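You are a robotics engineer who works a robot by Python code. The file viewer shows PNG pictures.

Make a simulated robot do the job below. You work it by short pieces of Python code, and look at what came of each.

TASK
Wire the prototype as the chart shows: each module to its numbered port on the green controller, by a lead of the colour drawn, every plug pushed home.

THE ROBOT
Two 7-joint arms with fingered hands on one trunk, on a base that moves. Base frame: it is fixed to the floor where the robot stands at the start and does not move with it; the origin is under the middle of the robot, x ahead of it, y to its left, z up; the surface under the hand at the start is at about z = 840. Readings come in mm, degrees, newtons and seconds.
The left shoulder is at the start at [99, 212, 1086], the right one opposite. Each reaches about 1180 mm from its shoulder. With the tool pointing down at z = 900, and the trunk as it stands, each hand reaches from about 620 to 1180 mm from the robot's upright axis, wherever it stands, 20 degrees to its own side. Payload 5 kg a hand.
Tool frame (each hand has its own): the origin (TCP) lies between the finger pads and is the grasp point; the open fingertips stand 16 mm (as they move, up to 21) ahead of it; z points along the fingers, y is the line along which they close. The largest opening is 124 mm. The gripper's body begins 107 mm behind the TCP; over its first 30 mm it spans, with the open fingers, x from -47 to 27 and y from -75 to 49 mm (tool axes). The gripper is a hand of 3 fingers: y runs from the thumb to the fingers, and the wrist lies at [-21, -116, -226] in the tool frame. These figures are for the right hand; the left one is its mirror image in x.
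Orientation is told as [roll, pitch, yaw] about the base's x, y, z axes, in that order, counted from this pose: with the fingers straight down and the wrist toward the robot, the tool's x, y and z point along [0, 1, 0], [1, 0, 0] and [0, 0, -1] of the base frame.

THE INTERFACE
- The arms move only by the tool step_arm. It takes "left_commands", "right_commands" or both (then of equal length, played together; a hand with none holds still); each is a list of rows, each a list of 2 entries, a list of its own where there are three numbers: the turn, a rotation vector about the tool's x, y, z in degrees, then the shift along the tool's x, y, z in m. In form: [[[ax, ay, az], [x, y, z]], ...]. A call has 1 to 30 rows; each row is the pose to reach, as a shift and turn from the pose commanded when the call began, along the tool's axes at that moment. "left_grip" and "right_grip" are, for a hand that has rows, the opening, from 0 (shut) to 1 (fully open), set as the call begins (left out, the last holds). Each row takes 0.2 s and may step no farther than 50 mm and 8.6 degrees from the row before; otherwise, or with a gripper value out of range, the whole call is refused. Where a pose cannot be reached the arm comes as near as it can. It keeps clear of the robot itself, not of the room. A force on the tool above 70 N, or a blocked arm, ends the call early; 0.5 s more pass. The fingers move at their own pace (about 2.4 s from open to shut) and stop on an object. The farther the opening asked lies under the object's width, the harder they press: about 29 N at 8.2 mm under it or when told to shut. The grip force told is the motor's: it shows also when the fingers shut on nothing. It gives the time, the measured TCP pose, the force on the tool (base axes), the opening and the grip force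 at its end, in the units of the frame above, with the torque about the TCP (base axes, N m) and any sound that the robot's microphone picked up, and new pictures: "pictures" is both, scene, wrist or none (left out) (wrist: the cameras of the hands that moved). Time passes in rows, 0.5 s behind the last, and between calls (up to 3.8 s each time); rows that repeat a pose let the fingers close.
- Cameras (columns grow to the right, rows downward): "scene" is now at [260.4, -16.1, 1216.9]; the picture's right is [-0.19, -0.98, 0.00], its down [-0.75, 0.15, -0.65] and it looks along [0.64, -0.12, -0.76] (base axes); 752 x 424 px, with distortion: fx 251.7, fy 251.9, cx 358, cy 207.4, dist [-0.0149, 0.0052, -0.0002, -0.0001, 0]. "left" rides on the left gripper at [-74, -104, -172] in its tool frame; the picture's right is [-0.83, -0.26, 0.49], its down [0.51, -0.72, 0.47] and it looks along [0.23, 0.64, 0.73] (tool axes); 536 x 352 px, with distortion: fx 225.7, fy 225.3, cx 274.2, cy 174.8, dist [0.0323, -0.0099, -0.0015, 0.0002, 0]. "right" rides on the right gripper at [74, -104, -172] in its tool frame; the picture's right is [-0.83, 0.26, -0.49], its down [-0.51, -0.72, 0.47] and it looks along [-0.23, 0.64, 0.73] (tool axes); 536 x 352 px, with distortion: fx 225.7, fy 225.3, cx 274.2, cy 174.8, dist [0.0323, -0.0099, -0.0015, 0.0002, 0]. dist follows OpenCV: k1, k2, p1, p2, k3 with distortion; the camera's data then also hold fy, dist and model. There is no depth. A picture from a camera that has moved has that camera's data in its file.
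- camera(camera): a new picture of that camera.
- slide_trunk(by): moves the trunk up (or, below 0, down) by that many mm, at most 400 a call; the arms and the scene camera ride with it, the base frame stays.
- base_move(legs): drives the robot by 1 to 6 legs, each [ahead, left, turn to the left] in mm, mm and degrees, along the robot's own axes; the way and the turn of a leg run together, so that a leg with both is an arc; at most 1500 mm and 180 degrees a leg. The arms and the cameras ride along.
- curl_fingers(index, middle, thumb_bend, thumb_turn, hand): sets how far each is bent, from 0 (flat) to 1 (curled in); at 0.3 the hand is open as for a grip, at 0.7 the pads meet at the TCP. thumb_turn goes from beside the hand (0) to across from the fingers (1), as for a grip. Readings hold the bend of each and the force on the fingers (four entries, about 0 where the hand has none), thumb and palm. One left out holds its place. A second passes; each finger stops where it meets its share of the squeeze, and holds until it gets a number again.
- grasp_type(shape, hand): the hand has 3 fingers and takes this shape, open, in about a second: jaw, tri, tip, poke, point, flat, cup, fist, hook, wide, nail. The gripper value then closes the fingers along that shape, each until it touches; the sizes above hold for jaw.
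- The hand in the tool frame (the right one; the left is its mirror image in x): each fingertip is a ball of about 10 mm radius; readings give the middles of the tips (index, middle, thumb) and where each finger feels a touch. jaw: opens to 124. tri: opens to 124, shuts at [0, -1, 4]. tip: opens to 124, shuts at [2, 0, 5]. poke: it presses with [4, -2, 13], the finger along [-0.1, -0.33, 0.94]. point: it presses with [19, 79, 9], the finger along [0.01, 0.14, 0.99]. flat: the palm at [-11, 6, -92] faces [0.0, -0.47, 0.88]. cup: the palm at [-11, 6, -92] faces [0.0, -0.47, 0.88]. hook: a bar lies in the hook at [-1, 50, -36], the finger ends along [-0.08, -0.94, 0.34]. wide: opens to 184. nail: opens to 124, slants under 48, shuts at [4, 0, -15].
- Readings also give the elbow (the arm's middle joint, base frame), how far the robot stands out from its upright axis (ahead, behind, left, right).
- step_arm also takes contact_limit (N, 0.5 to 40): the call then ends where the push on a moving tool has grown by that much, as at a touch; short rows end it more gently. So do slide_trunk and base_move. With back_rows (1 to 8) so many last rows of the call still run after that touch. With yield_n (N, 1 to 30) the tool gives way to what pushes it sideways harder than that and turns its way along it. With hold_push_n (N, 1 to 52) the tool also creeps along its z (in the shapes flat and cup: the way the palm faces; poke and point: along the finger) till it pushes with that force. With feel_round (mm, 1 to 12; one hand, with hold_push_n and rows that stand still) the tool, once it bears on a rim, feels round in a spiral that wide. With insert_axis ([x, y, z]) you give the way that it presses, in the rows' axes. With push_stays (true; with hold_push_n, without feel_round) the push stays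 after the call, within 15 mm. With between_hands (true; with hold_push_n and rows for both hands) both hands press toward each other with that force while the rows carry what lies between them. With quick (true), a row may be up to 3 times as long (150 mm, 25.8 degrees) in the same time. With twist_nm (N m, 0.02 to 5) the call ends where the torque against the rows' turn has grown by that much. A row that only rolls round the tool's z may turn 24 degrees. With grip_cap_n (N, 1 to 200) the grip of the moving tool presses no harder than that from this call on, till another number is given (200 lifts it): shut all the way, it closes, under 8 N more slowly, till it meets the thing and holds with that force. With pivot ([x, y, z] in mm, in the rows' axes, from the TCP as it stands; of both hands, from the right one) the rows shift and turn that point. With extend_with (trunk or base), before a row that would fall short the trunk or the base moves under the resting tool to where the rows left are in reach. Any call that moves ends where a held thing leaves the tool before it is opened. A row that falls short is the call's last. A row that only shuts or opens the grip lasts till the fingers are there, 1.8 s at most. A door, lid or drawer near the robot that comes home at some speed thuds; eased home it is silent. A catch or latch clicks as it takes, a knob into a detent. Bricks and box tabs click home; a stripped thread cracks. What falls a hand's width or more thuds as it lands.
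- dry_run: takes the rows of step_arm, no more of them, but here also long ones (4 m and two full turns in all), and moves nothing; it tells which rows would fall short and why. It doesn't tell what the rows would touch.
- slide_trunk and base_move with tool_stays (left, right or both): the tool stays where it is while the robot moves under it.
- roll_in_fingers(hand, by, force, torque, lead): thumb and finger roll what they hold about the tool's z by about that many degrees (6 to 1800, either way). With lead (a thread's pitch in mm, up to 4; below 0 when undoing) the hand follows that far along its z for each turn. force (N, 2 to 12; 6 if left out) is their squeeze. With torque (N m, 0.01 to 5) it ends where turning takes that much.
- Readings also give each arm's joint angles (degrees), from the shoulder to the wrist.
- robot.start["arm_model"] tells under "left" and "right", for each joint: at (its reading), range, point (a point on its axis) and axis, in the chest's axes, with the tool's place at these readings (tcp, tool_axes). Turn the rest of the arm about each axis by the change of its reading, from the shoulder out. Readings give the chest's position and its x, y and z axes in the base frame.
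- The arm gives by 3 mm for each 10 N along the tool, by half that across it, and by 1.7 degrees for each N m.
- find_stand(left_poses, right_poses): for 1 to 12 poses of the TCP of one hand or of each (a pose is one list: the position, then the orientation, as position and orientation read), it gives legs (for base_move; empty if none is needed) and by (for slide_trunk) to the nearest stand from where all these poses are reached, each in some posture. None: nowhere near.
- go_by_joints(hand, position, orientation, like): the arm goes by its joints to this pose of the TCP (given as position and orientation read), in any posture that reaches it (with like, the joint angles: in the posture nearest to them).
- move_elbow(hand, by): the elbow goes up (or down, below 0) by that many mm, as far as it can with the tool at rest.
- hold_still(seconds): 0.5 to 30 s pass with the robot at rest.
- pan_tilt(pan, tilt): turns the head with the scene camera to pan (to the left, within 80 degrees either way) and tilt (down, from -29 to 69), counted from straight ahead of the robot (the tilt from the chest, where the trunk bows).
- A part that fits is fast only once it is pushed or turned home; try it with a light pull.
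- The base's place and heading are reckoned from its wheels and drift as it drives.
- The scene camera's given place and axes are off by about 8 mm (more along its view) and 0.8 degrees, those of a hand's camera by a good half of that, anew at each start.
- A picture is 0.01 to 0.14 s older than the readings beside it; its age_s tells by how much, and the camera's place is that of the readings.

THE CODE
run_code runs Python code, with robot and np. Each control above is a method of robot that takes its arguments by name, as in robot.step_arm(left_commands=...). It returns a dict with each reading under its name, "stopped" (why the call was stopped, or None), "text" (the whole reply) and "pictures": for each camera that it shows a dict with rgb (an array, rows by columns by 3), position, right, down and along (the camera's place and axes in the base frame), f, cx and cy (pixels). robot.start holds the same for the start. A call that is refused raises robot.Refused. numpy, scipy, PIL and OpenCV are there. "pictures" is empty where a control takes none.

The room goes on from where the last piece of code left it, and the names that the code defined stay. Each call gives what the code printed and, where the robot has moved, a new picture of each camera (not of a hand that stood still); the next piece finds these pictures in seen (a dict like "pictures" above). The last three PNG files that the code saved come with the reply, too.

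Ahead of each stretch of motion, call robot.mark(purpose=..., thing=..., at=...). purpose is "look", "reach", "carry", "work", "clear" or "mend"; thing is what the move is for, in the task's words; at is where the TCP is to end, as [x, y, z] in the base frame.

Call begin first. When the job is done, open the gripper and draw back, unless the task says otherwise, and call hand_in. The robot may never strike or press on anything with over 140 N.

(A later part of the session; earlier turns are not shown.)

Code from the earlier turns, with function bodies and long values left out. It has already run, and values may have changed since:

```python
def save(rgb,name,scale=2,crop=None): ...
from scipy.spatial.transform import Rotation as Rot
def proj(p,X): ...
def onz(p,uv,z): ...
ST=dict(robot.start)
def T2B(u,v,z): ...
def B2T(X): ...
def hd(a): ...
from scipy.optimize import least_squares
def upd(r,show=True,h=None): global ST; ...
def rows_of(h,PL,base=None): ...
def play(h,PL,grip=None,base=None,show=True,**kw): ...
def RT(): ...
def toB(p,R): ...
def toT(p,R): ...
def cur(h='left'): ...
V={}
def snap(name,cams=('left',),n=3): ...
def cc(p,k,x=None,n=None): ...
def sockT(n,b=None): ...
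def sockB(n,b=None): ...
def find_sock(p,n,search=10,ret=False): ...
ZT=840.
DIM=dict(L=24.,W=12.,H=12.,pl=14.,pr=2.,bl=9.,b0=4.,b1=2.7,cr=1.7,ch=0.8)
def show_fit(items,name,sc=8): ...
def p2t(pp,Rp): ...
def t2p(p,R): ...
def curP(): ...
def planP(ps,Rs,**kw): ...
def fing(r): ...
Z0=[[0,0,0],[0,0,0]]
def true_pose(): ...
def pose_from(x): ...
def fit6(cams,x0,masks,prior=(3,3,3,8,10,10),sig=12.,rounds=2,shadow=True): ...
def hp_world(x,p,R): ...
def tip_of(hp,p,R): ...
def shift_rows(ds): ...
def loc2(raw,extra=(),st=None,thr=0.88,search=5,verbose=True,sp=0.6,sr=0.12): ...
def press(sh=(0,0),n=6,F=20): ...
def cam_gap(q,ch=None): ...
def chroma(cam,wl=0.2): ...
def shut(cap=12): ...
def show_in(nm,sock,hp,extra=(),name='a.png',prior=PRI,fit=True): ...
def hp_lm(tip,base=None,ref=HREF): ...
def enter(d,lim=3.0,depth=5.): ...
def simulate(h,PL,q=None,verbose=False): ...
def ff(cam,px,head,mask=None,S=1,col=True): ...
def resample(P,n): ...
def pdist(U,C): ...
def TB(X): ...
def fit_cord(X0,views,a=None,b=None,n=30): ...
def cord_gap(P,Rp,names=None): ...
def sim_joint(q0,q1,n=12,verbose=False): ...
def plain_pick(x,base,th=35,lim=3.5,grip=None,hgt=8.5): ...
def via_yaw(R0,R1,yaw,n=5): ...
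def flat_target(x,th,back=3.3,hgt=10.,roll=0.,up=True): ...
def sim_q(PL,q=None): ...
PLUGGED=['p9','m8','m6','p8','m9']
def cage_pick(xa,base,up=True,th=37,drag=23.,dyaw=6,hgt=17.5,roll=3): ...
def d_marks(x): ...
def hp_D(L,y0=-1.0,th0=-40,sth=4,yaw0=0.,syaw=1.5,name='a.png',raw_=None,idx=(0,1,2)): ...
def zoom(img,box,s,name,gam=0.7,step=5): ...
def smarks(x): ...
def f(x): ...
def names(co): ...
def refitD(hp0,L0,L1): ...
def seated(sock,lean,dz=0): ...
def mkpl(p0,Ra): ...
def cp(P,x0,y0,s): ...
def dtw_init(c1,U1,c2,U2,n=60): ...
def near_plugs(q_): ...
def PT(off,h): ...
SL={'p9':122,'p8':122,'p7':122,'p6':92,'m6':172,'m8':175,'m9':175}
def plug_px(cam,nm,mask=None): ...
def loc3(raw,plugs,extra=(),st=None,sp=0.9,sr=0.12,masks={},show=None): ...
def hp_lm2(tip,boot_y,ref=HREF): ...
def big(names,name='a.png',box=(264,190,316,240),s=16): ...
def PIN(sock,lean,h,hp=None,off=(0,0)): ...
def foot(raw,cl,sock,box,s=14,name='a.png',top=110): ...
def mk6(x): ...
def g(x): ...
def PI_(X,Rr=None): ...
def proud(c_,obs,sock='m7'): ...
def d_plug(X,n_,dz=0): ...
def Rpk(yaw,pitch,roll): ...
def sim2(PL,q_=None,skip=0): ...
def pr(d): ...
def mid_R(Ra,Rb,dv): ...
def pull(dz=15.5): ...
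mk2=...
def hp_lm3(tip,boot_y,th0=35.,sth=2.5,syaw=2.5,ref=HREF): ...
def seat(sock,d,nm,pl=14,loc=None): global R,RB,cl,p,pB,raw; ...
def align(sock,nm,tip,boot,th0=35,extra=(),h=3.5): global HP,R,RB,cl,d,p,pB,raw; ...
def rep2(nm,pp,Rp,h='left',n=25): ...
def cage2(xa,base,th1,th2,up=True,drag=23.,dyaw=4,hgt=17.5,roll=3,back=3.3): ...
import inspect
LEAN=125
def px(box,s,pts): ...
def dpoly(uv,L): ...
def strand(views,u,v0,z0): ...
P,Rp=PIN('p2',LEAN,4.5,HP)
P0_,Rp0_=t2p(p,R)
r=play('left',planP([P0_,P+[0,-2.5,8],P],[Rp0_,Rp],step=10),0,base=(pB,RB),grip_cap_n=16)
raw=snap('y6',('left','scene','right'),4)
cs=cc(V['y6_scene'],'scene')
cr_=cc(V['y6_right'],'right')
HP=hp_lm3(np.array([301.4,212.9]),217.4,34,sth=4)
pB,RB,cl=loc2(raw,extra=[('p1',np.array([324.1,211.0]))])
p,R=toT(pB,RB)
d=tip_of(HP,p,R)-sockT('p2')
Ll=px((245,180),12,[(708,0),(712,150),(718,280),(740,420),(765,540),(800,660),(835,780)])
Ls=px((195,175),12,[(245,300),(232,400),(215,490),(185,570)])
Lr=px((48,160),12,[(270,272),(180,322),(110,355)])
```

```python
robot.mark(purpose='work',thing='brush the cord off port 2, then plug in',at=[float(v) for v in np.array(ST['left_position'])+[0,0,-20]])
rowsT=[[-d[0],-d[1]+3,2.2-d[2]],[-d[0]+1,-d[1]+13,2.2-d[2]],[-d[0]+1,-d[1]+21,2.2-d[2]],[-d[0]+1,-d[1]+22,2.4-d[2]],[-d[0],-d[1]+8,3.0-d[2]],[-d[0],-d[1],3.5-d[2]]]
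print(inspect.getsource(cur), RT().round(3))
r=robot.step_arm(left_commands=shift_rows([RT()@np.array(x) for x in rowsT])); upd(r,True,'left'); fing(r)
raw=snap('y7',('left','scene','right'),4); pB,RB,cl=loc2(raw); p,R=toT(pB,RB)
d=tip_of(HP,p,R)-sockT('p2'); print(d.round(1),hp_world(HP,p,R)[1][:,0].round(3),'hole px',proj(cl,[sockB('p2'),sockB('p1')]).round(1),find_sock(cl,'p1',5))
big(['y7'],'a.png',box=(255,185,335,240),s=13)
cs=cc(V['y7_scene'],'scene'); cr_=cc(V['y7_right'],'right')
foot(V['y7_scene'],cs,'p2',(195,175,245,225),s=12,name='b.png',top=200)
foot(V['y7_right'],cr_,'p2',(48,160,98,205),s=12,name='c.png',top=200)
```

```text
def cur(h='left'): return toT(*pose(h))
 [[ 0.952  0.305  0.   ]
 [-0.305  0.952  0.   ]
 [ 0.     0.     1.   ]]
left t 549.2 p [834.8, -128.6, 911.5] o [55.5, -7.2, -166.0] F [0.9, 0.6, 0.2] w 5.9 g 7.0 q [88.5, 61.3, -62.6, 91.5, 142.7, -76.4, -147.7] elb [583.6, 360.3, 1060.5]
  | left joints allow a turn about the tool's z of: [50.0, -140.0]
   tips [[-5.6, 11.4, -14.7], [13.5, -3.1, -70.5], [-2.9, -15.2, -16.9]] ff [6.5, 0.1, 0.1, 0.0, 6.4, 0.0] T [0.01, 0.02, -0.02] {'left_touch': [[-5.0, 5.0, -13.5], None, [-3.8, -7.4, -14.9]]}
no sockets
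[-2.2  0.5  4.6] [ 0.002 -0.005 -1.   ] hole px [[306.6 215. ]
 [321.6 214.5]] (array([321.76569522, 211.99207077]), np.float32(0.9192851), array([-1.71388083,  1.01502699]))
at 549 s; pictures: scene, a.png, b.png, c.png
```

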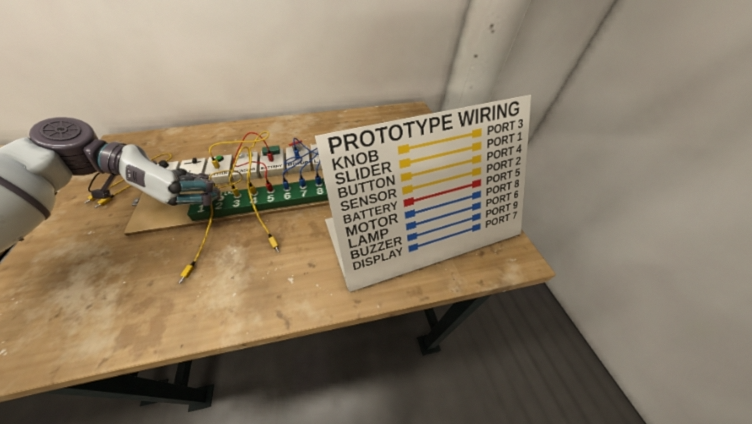

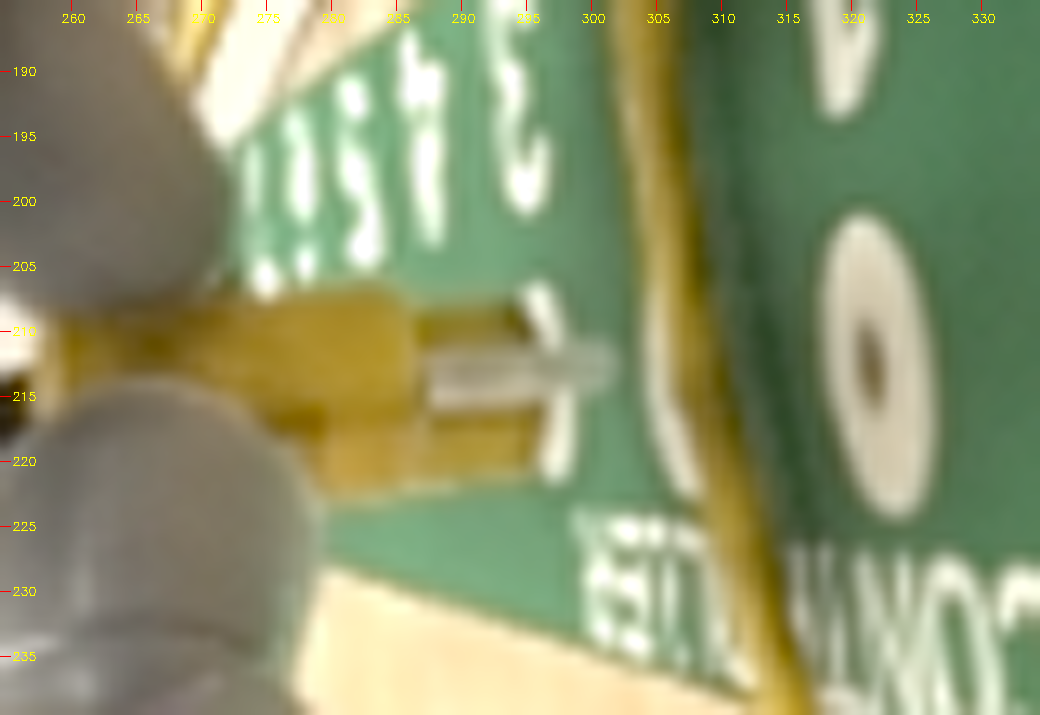

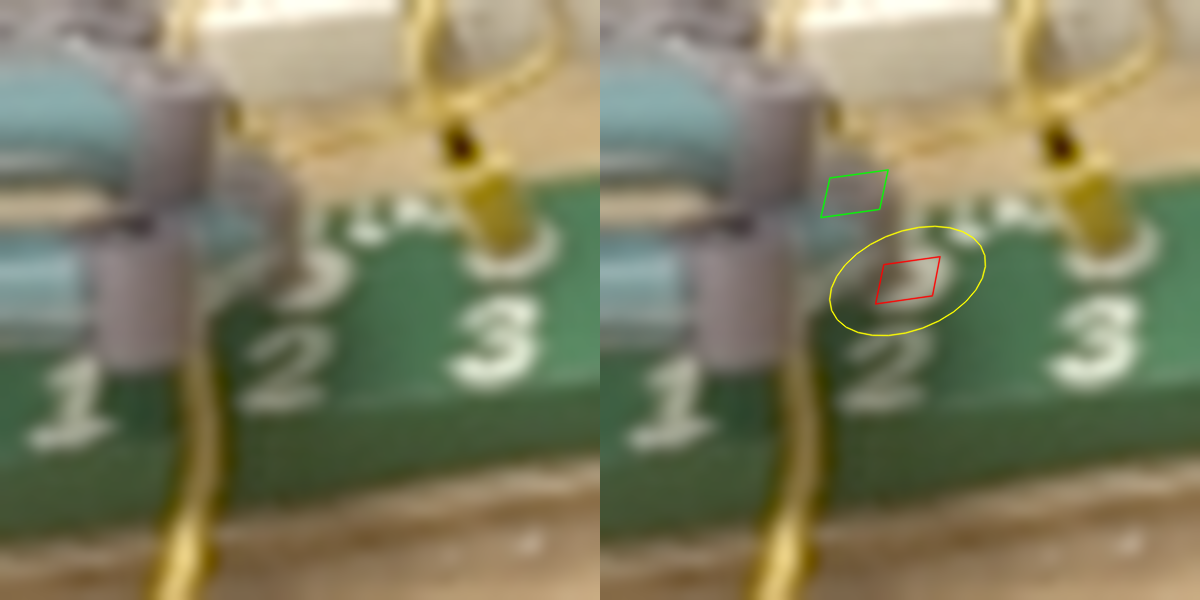

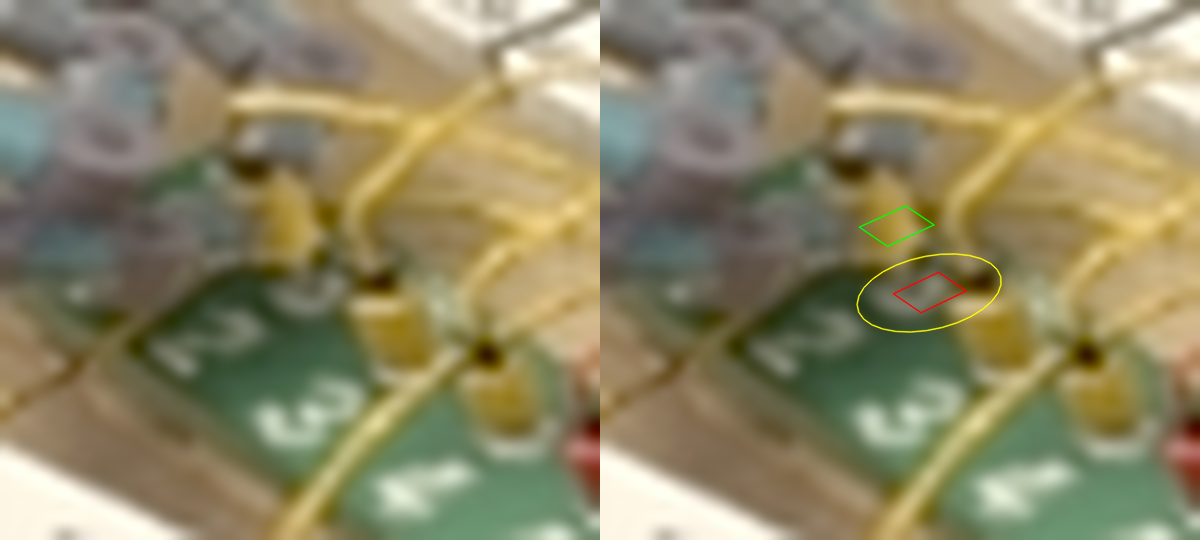

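```python
pB,RB,cl=loc2(raw,extra=[('p1',np.array([321.75,212.0]))]); p,R=toT(pB,RB)
d=tip_of(HP,p,R)-sockT('p2'); print(d.round(1),'hole px',proj(cl,[sockB('p2')]).round(1))
ok=seat('p2',d,'y8'); print(ok)
```

```text
n [-0.09  1.15 -0.13 -0.1  -0.01  0.02] {'p1': [0.0, -0.4]}
[-0.7  0.4  4.8] hole px [[306.7 213.2]]
left t 550.9 p [836.9, -128.5, 902.2] o [55.4, -7.2, -166.0] F [0.2, -0.3, 1.8] w 6.1 g 14.4 q [87.8, 60.9, -62.4, 90.9, 142.4, -76.5, -148.3] elb [584.9, 356.8, 1056.3]
STOPPED: stopped in row 3 (left hand): the force on the tool changed by as much as was asked; the commanded pose now lies on the row's line, as far along as the tool got
  | left joints allow a turn about the tool's z of: [50.0, -140.0] | stopped in row 3 (left hand): the force on the tool changed by as much as was asked; the commanded pose now lies on the row's line, as far along as the tool got
   tips [[-5.6, 11.4, -14.7], [13.5, -3.1, -70.5], [-2.9, -15.2, -16.9]] ff [11.9, 0.1, 0.0, 0.1, 13.0, 0.0] T [0.06, -0.03, 0.01] {'left_touch': [[-2.9, 4.6, -12.9], None, [-3.7, -7.0, -11.6]]}
depth 4.5
False
at 551 s; pictures: scene, left, a.png
```

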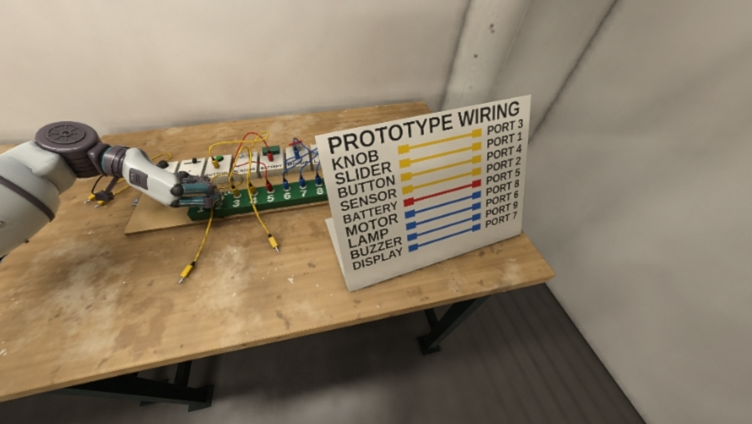

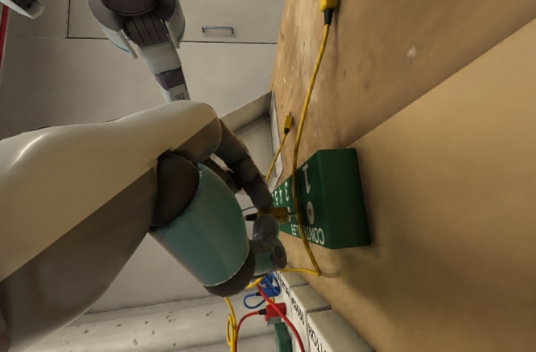

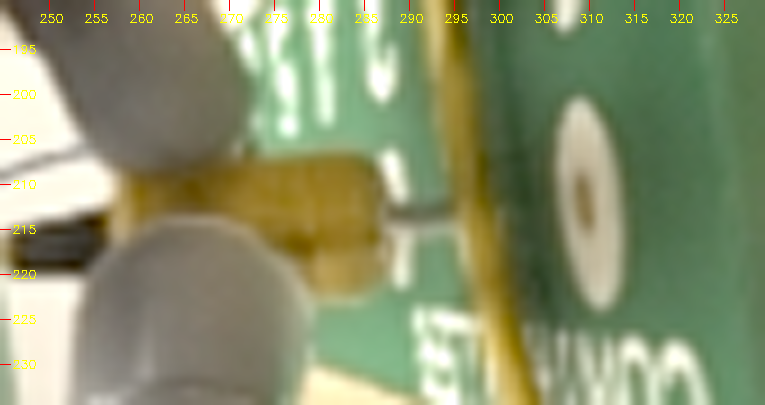

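```python
r=press(0.5*hd(LEAN)[:2],n=9,F=24); raw=snap('y9',('left',),3)
if 'snap' in r['text']:
    r=pull(14); raw=snap('y10',('left',),3); big(['y9','y10'],'a.png',box=(245,190,330,235),s=9)
else: big(['y9'],'a.png',box=(245,190,330,235),s=12)
```

```text
left t 553.0 p [836.2, -125.8, 888.7] o [55.6, -7.1, -166.0] F [4.7, 4.6, 18.2] w 5.7 g 29.3 q [86.4, 60.5, -62.1, 90.2, 141.9, -76.5, -149.5] elb [584.1, 356.2, 1049.9]
  | left joints allow a turn about the tool's z of: [50.0, -150.0] | heard: snap
   tips [[-5.6, 11.4, -14.7], [13.5, -3.1, -70.5], [0.7, -14.1, -18.3]] ff [24.8, 0.0, 0.1, 0.0, 30.4, 0.0] T [0.12, 0.09, 0.01] {'left_touch': [[-0.8, 5.0, -8.0], None, [1.3, -6.6, -10.2]]}
left t 553.9 p [836.2, -127.1, 891.3] o [55.3, -7.4, -166.0] F [-0.1, 4.1, -8.6] w 3.7 g 29.5 q [86.4, 60.5, -61.6, 90.4, 141.7, -76.7, -148.7] elb [581.8, 355.0, 1049.2]
  | left joints allow a turn about the tool's z of: [50.0, -140.0]
   tips [[-6.1, 12.4, -12.3], [13.5, -3.1, -70.5], [-1.8, -13.7, -17.5]] ff [25.5, 0.0, 0.0, 0.0, 26.4, 0.0] T [-0.05, 0.01, -0.03] {'left_touch': [[-1.9, 5.2, -8.2], None, [0.5, -6.6, -10.9]]}
at 554 s; pictures: scene, left, a.png
```

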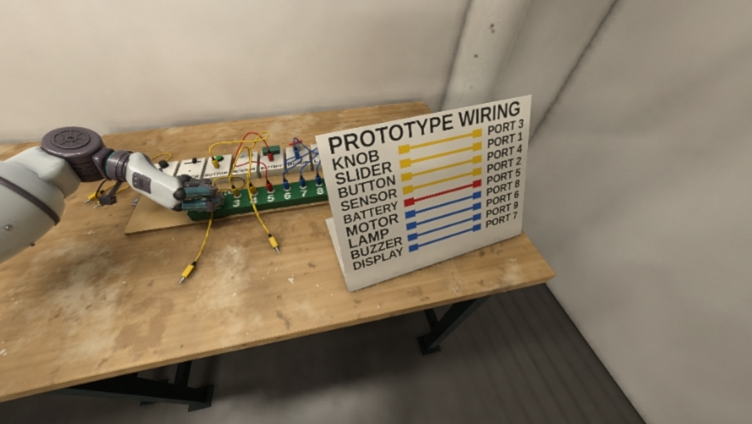

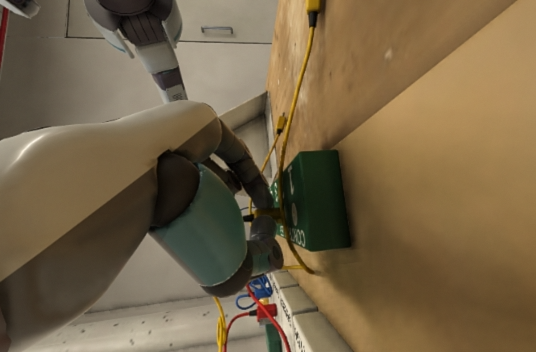

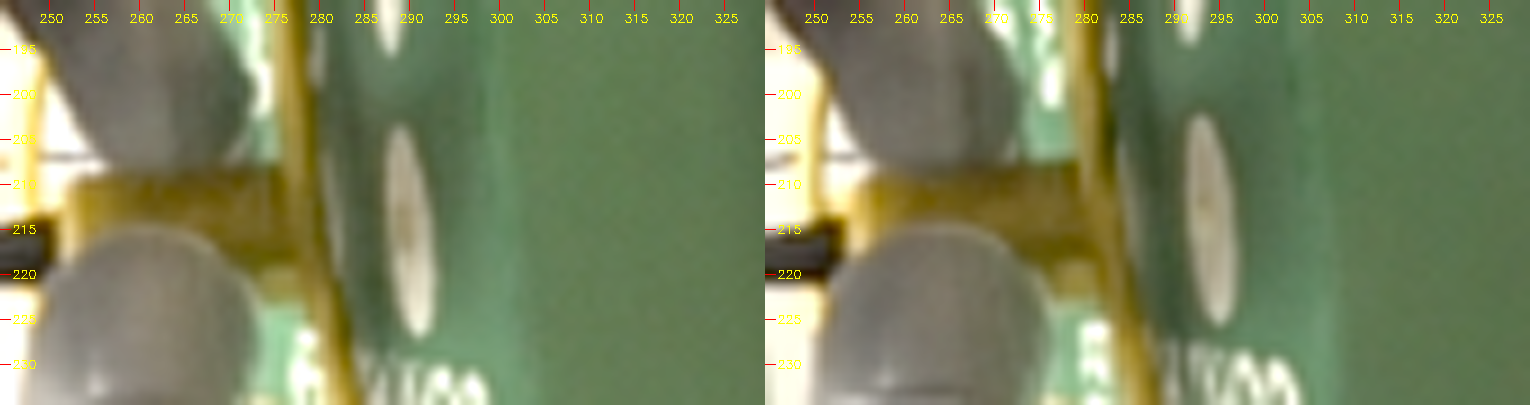

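```python
PLUGGED.append('p2'); SL['p2']=LEAN
snap('y11',('scene','right'),5)
cs=cc(V['y11_scene'],'scene')
xf=ff(cs,(186.5,271),160); print(xf)
c=B2T(onz(cs,np.array([186.5,271.]),ZT+7)[0])
x6=fit6([chroma(cs),chroma(cc(V['y11_right'],'right'))],[xf[0],xf[1],847.5,xf[2],-5,0],[None,None],prior=(5,5,1.5,8,8,5)); print(x6)
c_,M_=pose_from(x6); show_fit([(cs,c_,M_,DIM),(cc(V['y11_right'],'right'),c_,M_,DIM)],'a.png')
save(V['y11_scene']['rgb'],'b.png',5,(110,100,310,300))
save(V['y11_right']['rgb'],'c.png',6,(0,120,170,270))
```

```text
[-168.99313563  173.64714316  152.64722255]
[-170.10079018  173.04095154  847.86268433  151.34779426   -1.24977248
   -7.68934984]
at 554 s; pictures: a.png, b.png, c.png
```

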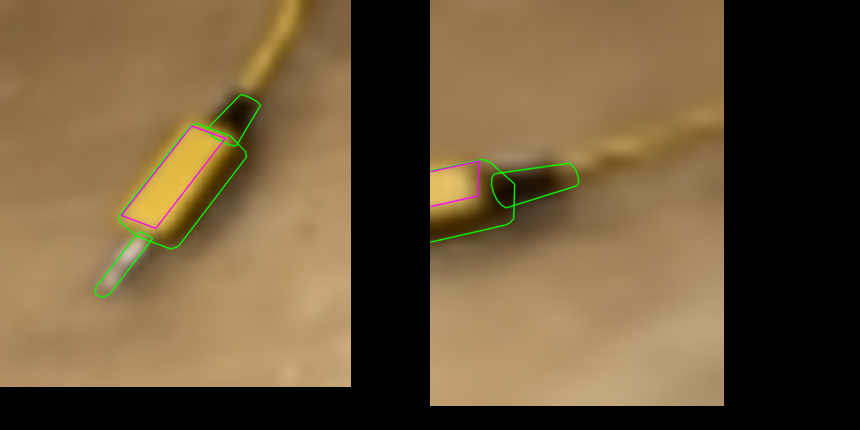

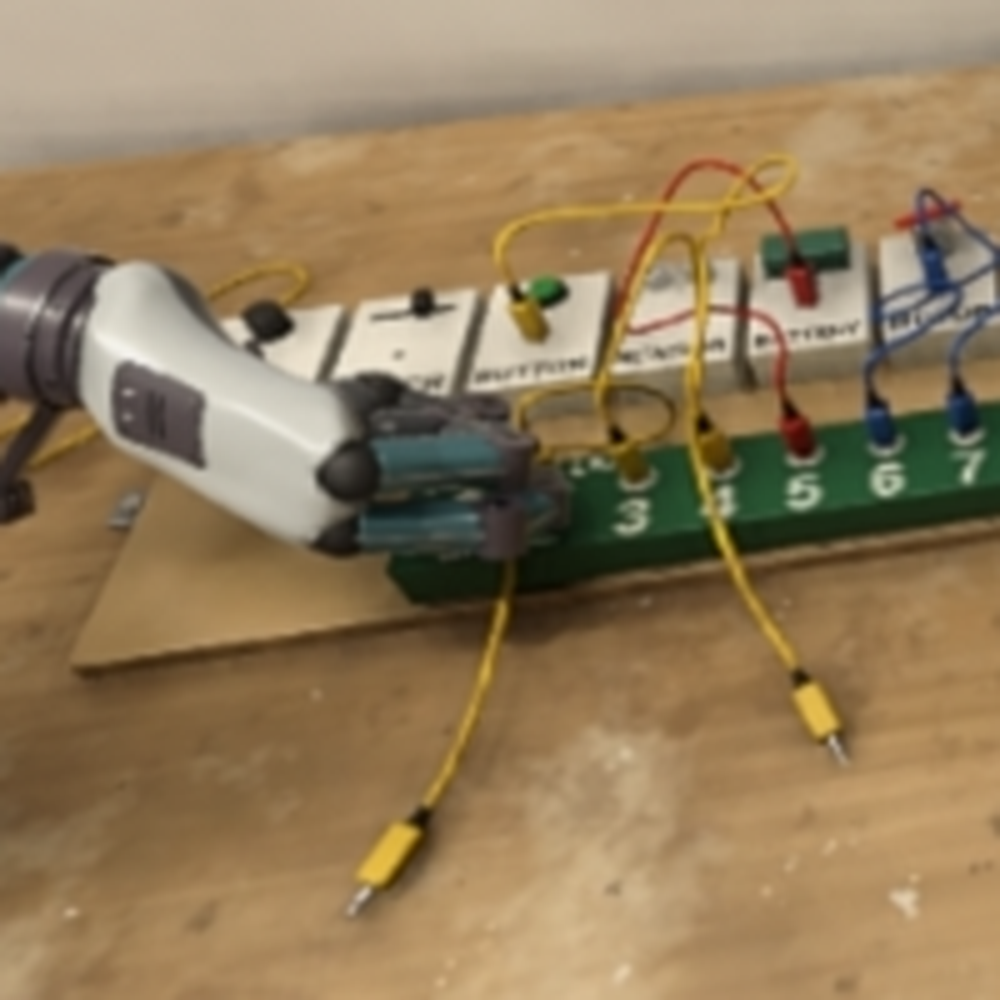

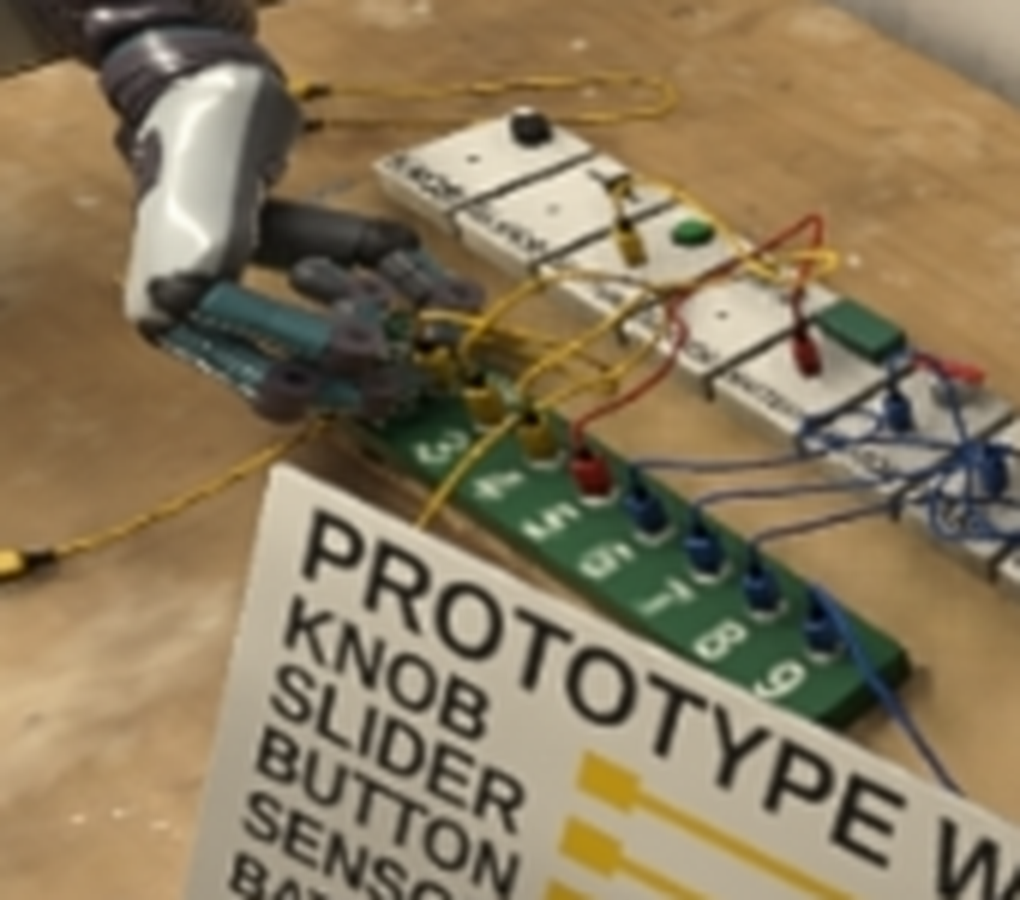

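```python
xa=np.array([-169.5,173.3,152.])
P0_,Rp0_=curP(); P1=P0_-22*Rp0_[:,2]+[0,0,8]; P2=P0_-45*Rp0_[:,2]+[0,0,35]
for hh,th in ((155,34),(160,34),(163,33)):
  P,Rp=flat_target([xa[0],xa[1],hh],th,hgt=9); Ph=P-34*Rp[:,2]
  for dv in ([0,0,0],[0,0,15]):
    PL=planP([P0_,P1,P2],[Rp0_,Rp0_],step=16,e1=False)+planP([P2,P2+[-25,20,45],Ph+[20,0,70],Ph],[Rp0_,mid_R(Rp0_,Rp,dv),Rp,Rp],ts=[0,0.45,0.9,1],step=35,astep=8.2,e0=False)
    d_=sim2(PL,skip=4); print(hh,dv,end=' '); pr(d_)
  d2=sim2(planP([Ph,P],[Rp,Rp],step=10),d_['q']); print('   ',end=''); pr(d2)
```

```text
155 [0, 0, 0] {'n': 19, 'q': [103.0, 57.0, -84.0, 97.0, 126.0, -98.0, -59.0], 'ez': 1100, 'err': 0.0, 'mm': 15, 'jump': 9, 'cam': 41, 'table': 74, 'boxes': 59, 'plugs': 43}
155 [0, 0, 15] {'n': 19, 'q': [103.0, 57.0, -83.0, 97.0, 126.0, -98.0, -59.0], 'ez': 1097, 'err': 0.0, 'mm': 15, 'jump': 9, 'cam': 46, 'table': 74, 'boxes': 59, 'plugs': 43}
   {'n': 5, 'q': [100.0, 59.0, -84.0, 98.0, 124.0, -96.0, -61.0], 'ez': 1090, 'err': 0.0, 'mm': 16, 'jump': 0, 'cam': 47, 'table': 46, 'boxes': 39, 'feat': 114, 'plugs': 53}
160 [0, 0, 0] {'n': 19, 'q': [103.0, 59.0, -83.0, 97.0, 127.0, -95.0, -57.0], 'ez': 1101, 'err': 0.0, 'mm': 18, 'jump': 9, 'cam': 46, 'table': 74, 'boxes': 60, 'plugs': 43}
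160 [0, 0, 15] {'n': 19, 'q': [102.0, 59.0, -82.0, 97.0, 127.0, -96.0, -57.0], 'ez': 1098, 'err': 0.0, 'mm': 18, 'jump': 9, 'cam': 52, 'table': 74, 'boxes': 60, 'plugs': 43}
   {'n': 5, 'q': [100.0, 60.0, -83.0, 99.0, 125.0, -93.0, -58.0], 'ez': 1091, 'err': 0.0, 'mm': 19, 'jump': 0, 'cam': 53, 'table': 46, 'boxes': 40, 'feat': 117, 'plugs': 59}
163 [0, 0, 0] {'n': 19, 'q': [102.0, 60.0, -83.0, 98.0, 127.0, -93.0, -56.0], 'ez': 1103, 'err': 0.0, 'mm': 19, 'jump': 9, 'cam': 49, 'table': 75, 'boxes': 62, 'plugs': 43}
163 [0, 0, 15] {'n': 19, 'q': [102.0, 60.0, -82.0, 98.0, 127.0, -93.0, -56.0], 'ez': 1100, 'err': 0.0, 'mm': 19, 'jump': 9, 'cam': 56, 'table': 75, 'boxes': 62, 'plugs': 43}
   {'n': 5, 'q': [99.0, 62.0, -83.0, 99.0, 125.0, -91.0, -57.0], 'ez': 1093, 'err': 0.0, 'mm': 22, 'jump': 0, 'cam': 57, 'table': 47, 'boxes': 44, 'plugs': 63}
at 554 s; pictures: none, as the robot has not moved
```

```python
robot.mark(purpose='clear',thing='yellow plug in port 2',at=[float(v) for v in toB(*p2t(P2,Rp0_))[0]])
r=robot.step_arm(left_commands=[Z0],left_grip=23/124); upd(r,True,'left')
P0_,Rp0_=curP(); P1=P0_-22*Rp0_[:,2]+[0,0,8]; P2=P0_-45*Rp0_[:,2]+[0,0,35]
P,Rp=flat_target([xa[0],xa[1],165],32,hgt=9); Ph=P-30*Rp[:,2]
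PL=planP([P0_,P1,P2],[Rp0_,Rp0_],step=16,e1=False)+planP([P2,P2+[-25,20,45],Ph+[20,0,70],Ph],[Rp0_,mid_R(Rp0_,Rp,[0,0,18]),Rp,Rp],ts=[0,0.45,0.9,1],step=35,astep=8.2,e0=False)
pr(sim2(PL,skip=4))
dr=robot.dry_run(left_commands=rows_of('left',PL,true_pose())); print(dr['text'][:200])
if dr['text'].startswith('every row'):
    robot.mark(purpose='reach',thing="free end of port 2's yellow lead",at=[float(v) for v in PL[-1][0]])
    r=play('left',PL,base=true_pose())
    raw=snap('z1',('left','scene','right'),4); pB,RB,cl=loc2(raw)
    save(raw['rgb'],'a.png',6,(220,150,370,280))
    save(V['z1_right']['rgb'],'c.png',6,(0,120,170,270))
```

```text
left t 556.7 p [836.1, -127.0, 891.2] o [55.5, -7.3, -166.1] F [1.3, -1.0, -0.8] w 24.3 g 0.1 q [86.2, 60.5, -61.4, 90.4, 141.7, -76.7, -148.9] elb [582.9, 357.9, 1050.0]
  | left joints allow a turn about the tool's z of: [50.0, -140.0]
{'n': 19, 'q': [101.0, 62.0, -81.0, 99.0, 126.0, -91.0, -55.0], 'ez': 1099, 'err': 0.0, 'mm': 19, 'jump': 9, 'cam': 59, 'table': 73, 'boxes': 62, 'plugs': 43}
every row is in reach
left fingertips at the last pose, as now bent (base frame): [[695.0, -46.0, 876.0], [741.0, -42.0, 904.0], [719.0, -8.0, 877.0]]
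left t 561.0 p [703.1, -25.7, 860.2] o [-31.9, -0.6, -118.4] F [-0.7, -0.2, 0.8] w 24.3 g 0.1 q [100.3, 61.5, -80.3, 98.9, 126.2, -91.0, -54.7] elb [601.3, 354.5, 1099.1]
  | left joints allow a turn about the tool's z of: [110.0, -230.0]
no sockets
at 561 s; pictures: scene, left, a.png, c.png
```

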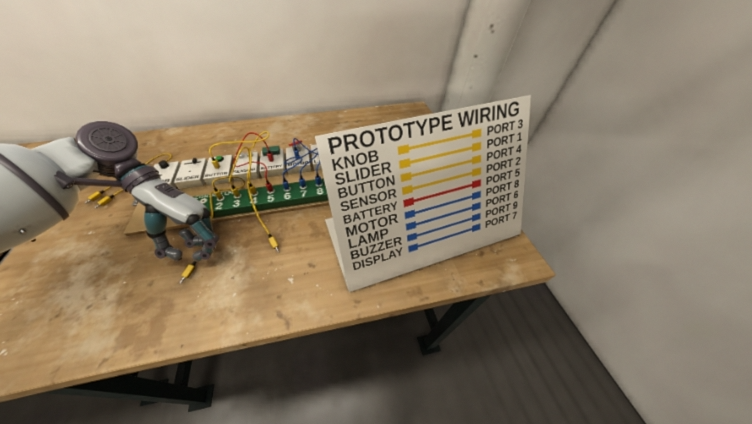

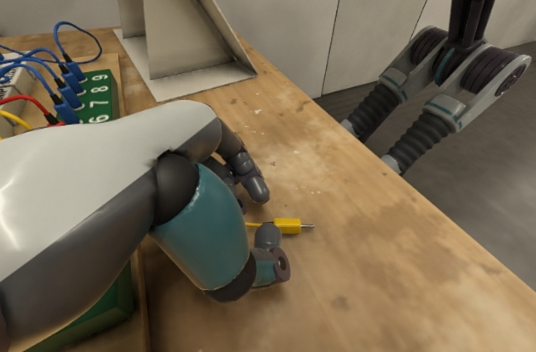

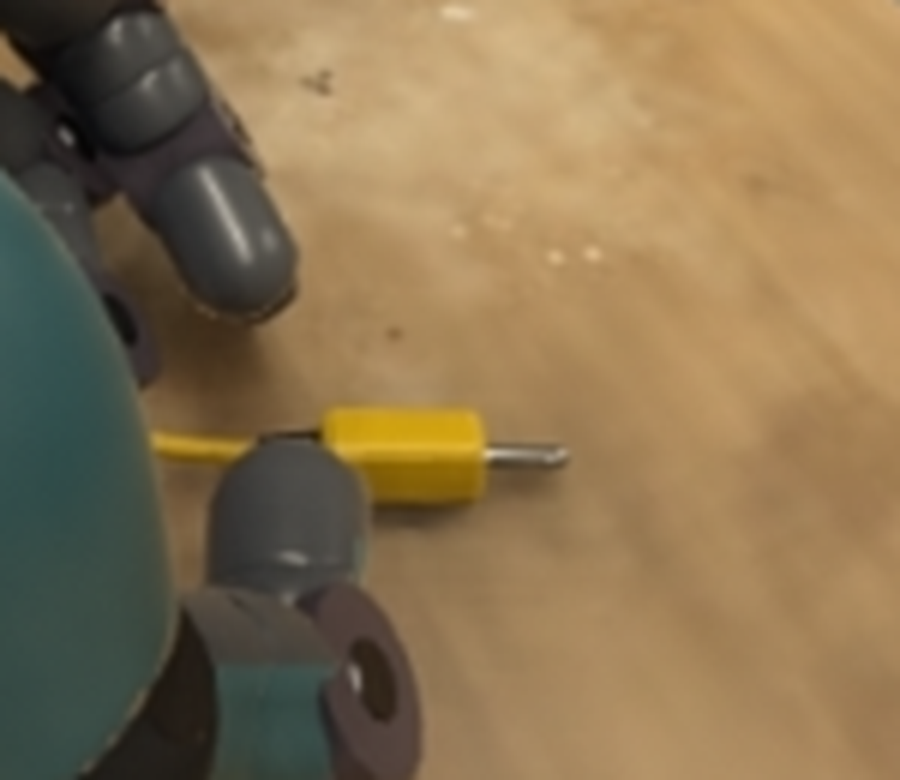

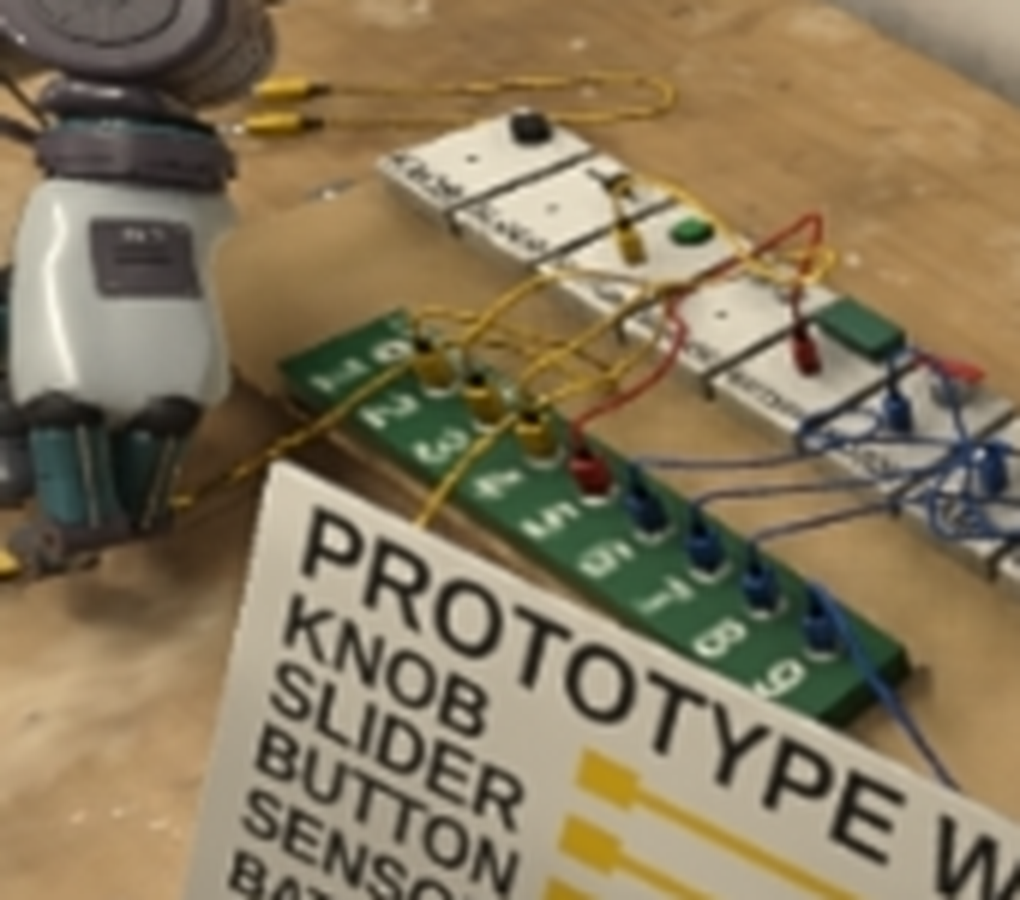

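```python
cs=cc(V['z1_scene'],'scene')
its=[]
c=B2T(onz(cl,np.array([287.5,226]),848)[0]); print(c)
for ro in (-25,0,25):
    x6=fit6([chroma(cl),chroma(cs)],[c[0],c[1],848,153,-2,ro],[mk2,None],prior=(3,3,1.5,8,6,12)); print(x6.round(1))
    c_,M_=pose_from(x6); its+= [(cl,c_,M_,DIM)]
its.append((cs,c_,M_,DIM))
show_fit(its,'a.png')
big(['z1'],'b.png',box=(255,205,325,250),s=14)
save(V['z1_scene']['rgb'],'c.png',14,(165,245,215,292))
```

```text
[-171.44621159  171.15580572  848.        ]
[-1.701e+02  1.713e+02  8.502e+02  1.546e+02 -2.000e-01 -2.370e+01]
[-1.701e+02  1.712e+02  8.502e+02  1.548e+02  3.000e-01 -2.200e+01]
[-1.701e+02  1.712e+02  8.501e+02  1.548e+02  1.000e-01 -1.980e+01]
at 561 s; pictures: a.png, b.png, c.png
```

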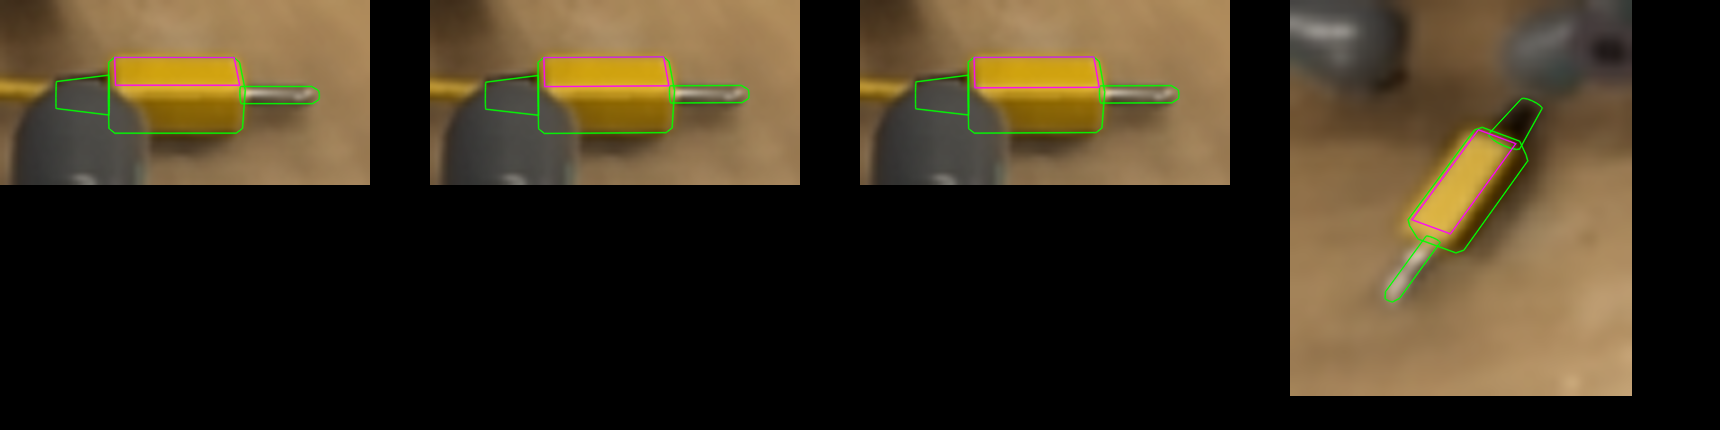

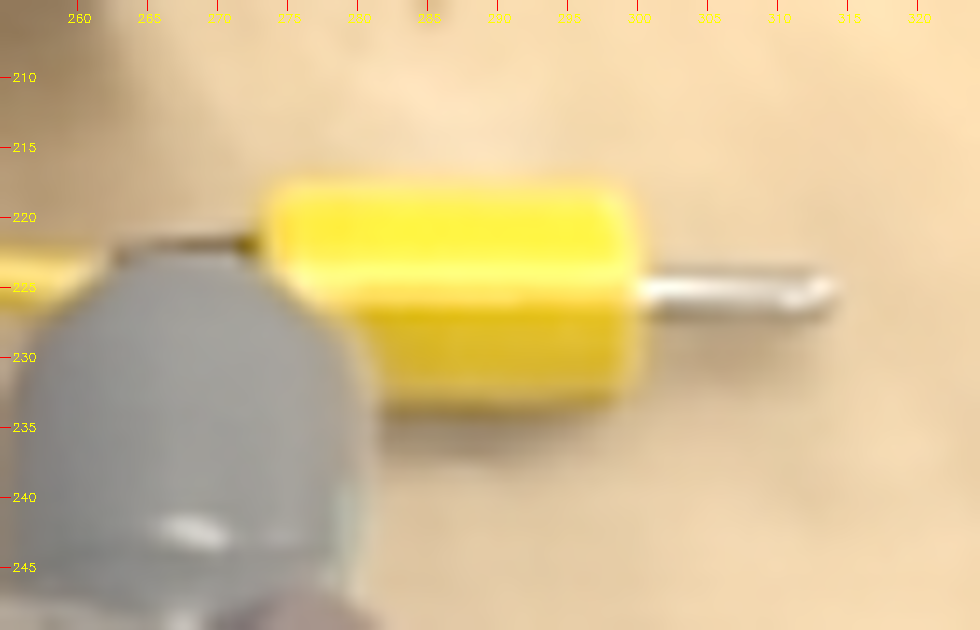

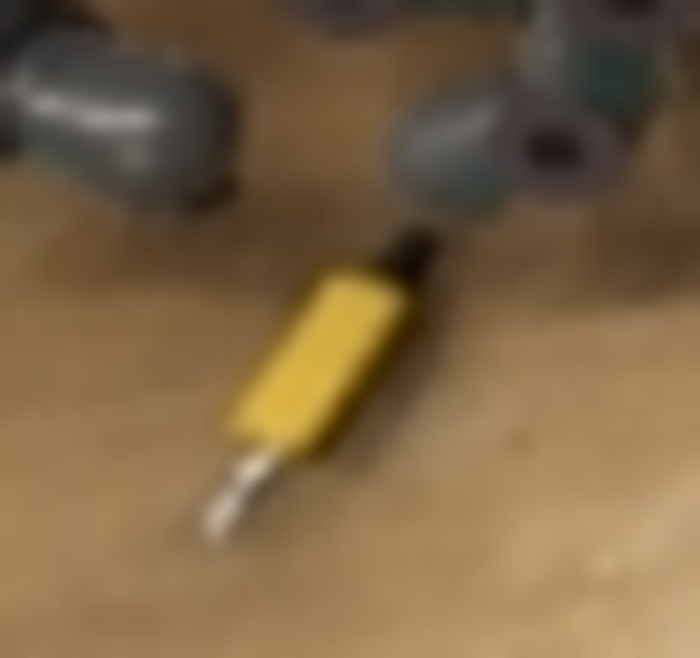

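```python
P0_,Rp0_=t2p(*toT(pB,RB))
for ro in (0,-8):
    P,Rp=flat_target([-170.3,171.0,161],34,back=2.6,hgt=10.3,roll=ro)
    PL=planP([P0_,P+[0,0,7]-5*Rp[:,2],P],[Rp0_,Rp,Rp],ts=[0,0.6,1],step=10); pr(sim2(PL))
r=play('left',PL,24/124,base=(pB,RB),contact_limit=3.5); fing(r)
raw=snap('z2',('left',),4); big(['z2'],'a.png',box=(240,185,315,245),s=11)
```

```text
{'n': 5, 'q': [99.0, 61.0, -82.0, 99.0, 125.0, -93.0, -57.0], 'ez': 1089, 'err': 0.0, 'mm': 21, 'jump': 1, 'cam': 55, 'table': 47, 'boxes': 42, 'feat': 119, 'plugs': 63}
{'n': 5, 'q': [101.0, 60.0, -83.0, 102.0, 119.0, -93.0, -51.0], 'ez': 1097, 'err': 0.0, 'mm': 21, 'jump': 2, 'cam': 61, 'table': 41, 'boxes': 49, 'plugs': 60}
left t 563.1 p [690.0, -14.6, 838.5] o [-33.4, 7.7, -123.0] F [0.2, -0.3, 1.3] w 24.7 g 0.0 q [100.7, 60.2, -82.5, 101.7, 118.8, -93.4, -51.3] elb [607.6, 341.9, 1096.3]
STOPPED: stopped in row 5 (left hand): the force on the tool changed by as much as was asked; the commanded pose now lies on the row's line, as far along as the tool got
  | left joints allow a turn about the tool's z of: [120.0, -220.0] | stopped in row 5 (left hand): the force on the tool changed by as much as was asked; the commanded pose now lies on the row's line, as far along as the tool got
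   tips [[-4.4, 21.9, -15.5], [12.3, -4.2, -56.5], [-2.8, -23.8, -18.1]] ff [0.9, 0.0, 0.1, 0.0, 0.1, 0.0] T [-0.01, 0.01, 0.0] {'left_touch': [[3.5, 25.2, -6.7], None, None]}
at 563 s; pictures: scene, left, a.png
```

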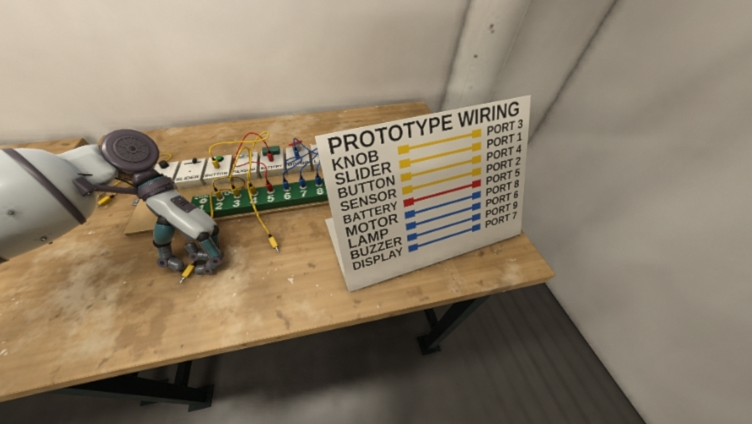

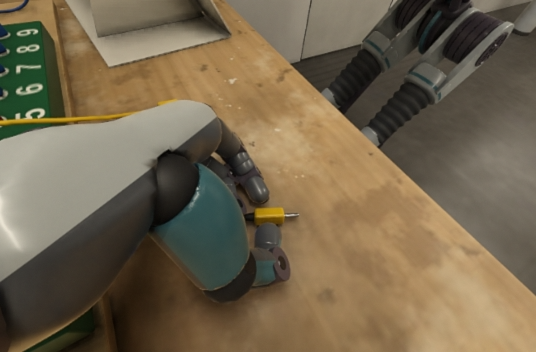

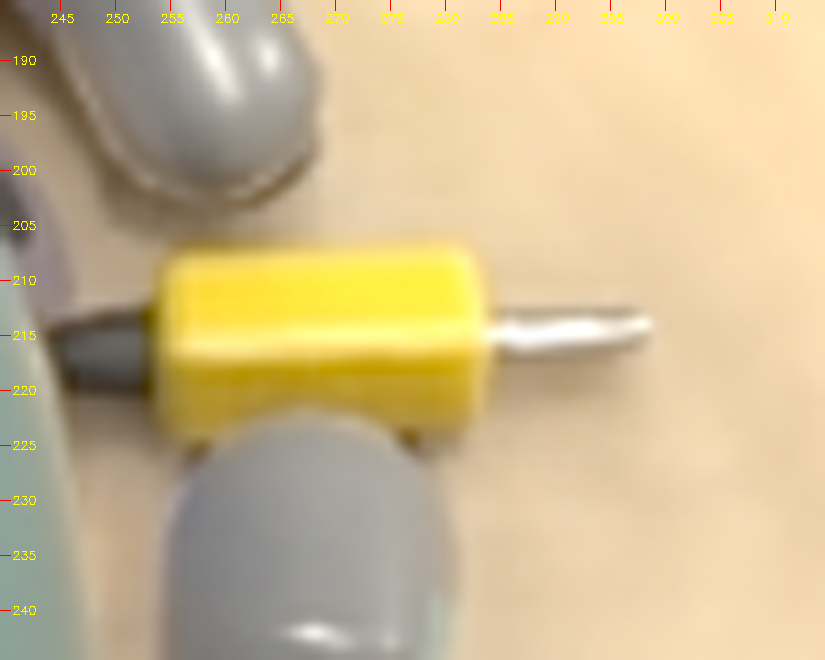

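```python
r=shut(14)
raw=snap('z3',('left',),4); big(['z3'],'a.png',box=(240,185,315,245),s=11)
```

```text
left t 565.5 p [689.4, -14.7, 837.1] o [-33.4, 7.7, -123.0] F [1.0, 0.1, 4.4] w 6.4 g 14.1 q [100.6, 60.0, -82.5, 101.6, 118.7, -93.3, -51.4] elb [607.8, 342.4, 1096.5]
  | left joints allow a turn about the tool's z of: [120.0, -220.0]
   tips [[-5.9, 10.7, -14.3], [13.0, -3.6, -69.6], [-2.9, -15.6, -18.2]] ff [12.3, 0.1, 0.1, 0.1, 12.9, 0.0] T [-0.03, -0.01, 0.0] {'left_touch': [[-2.3, 4.0, -10.6], None, [-3.3, -7.8, -12.6]]}
at 565 s; pictures: scene, left, a.png
```

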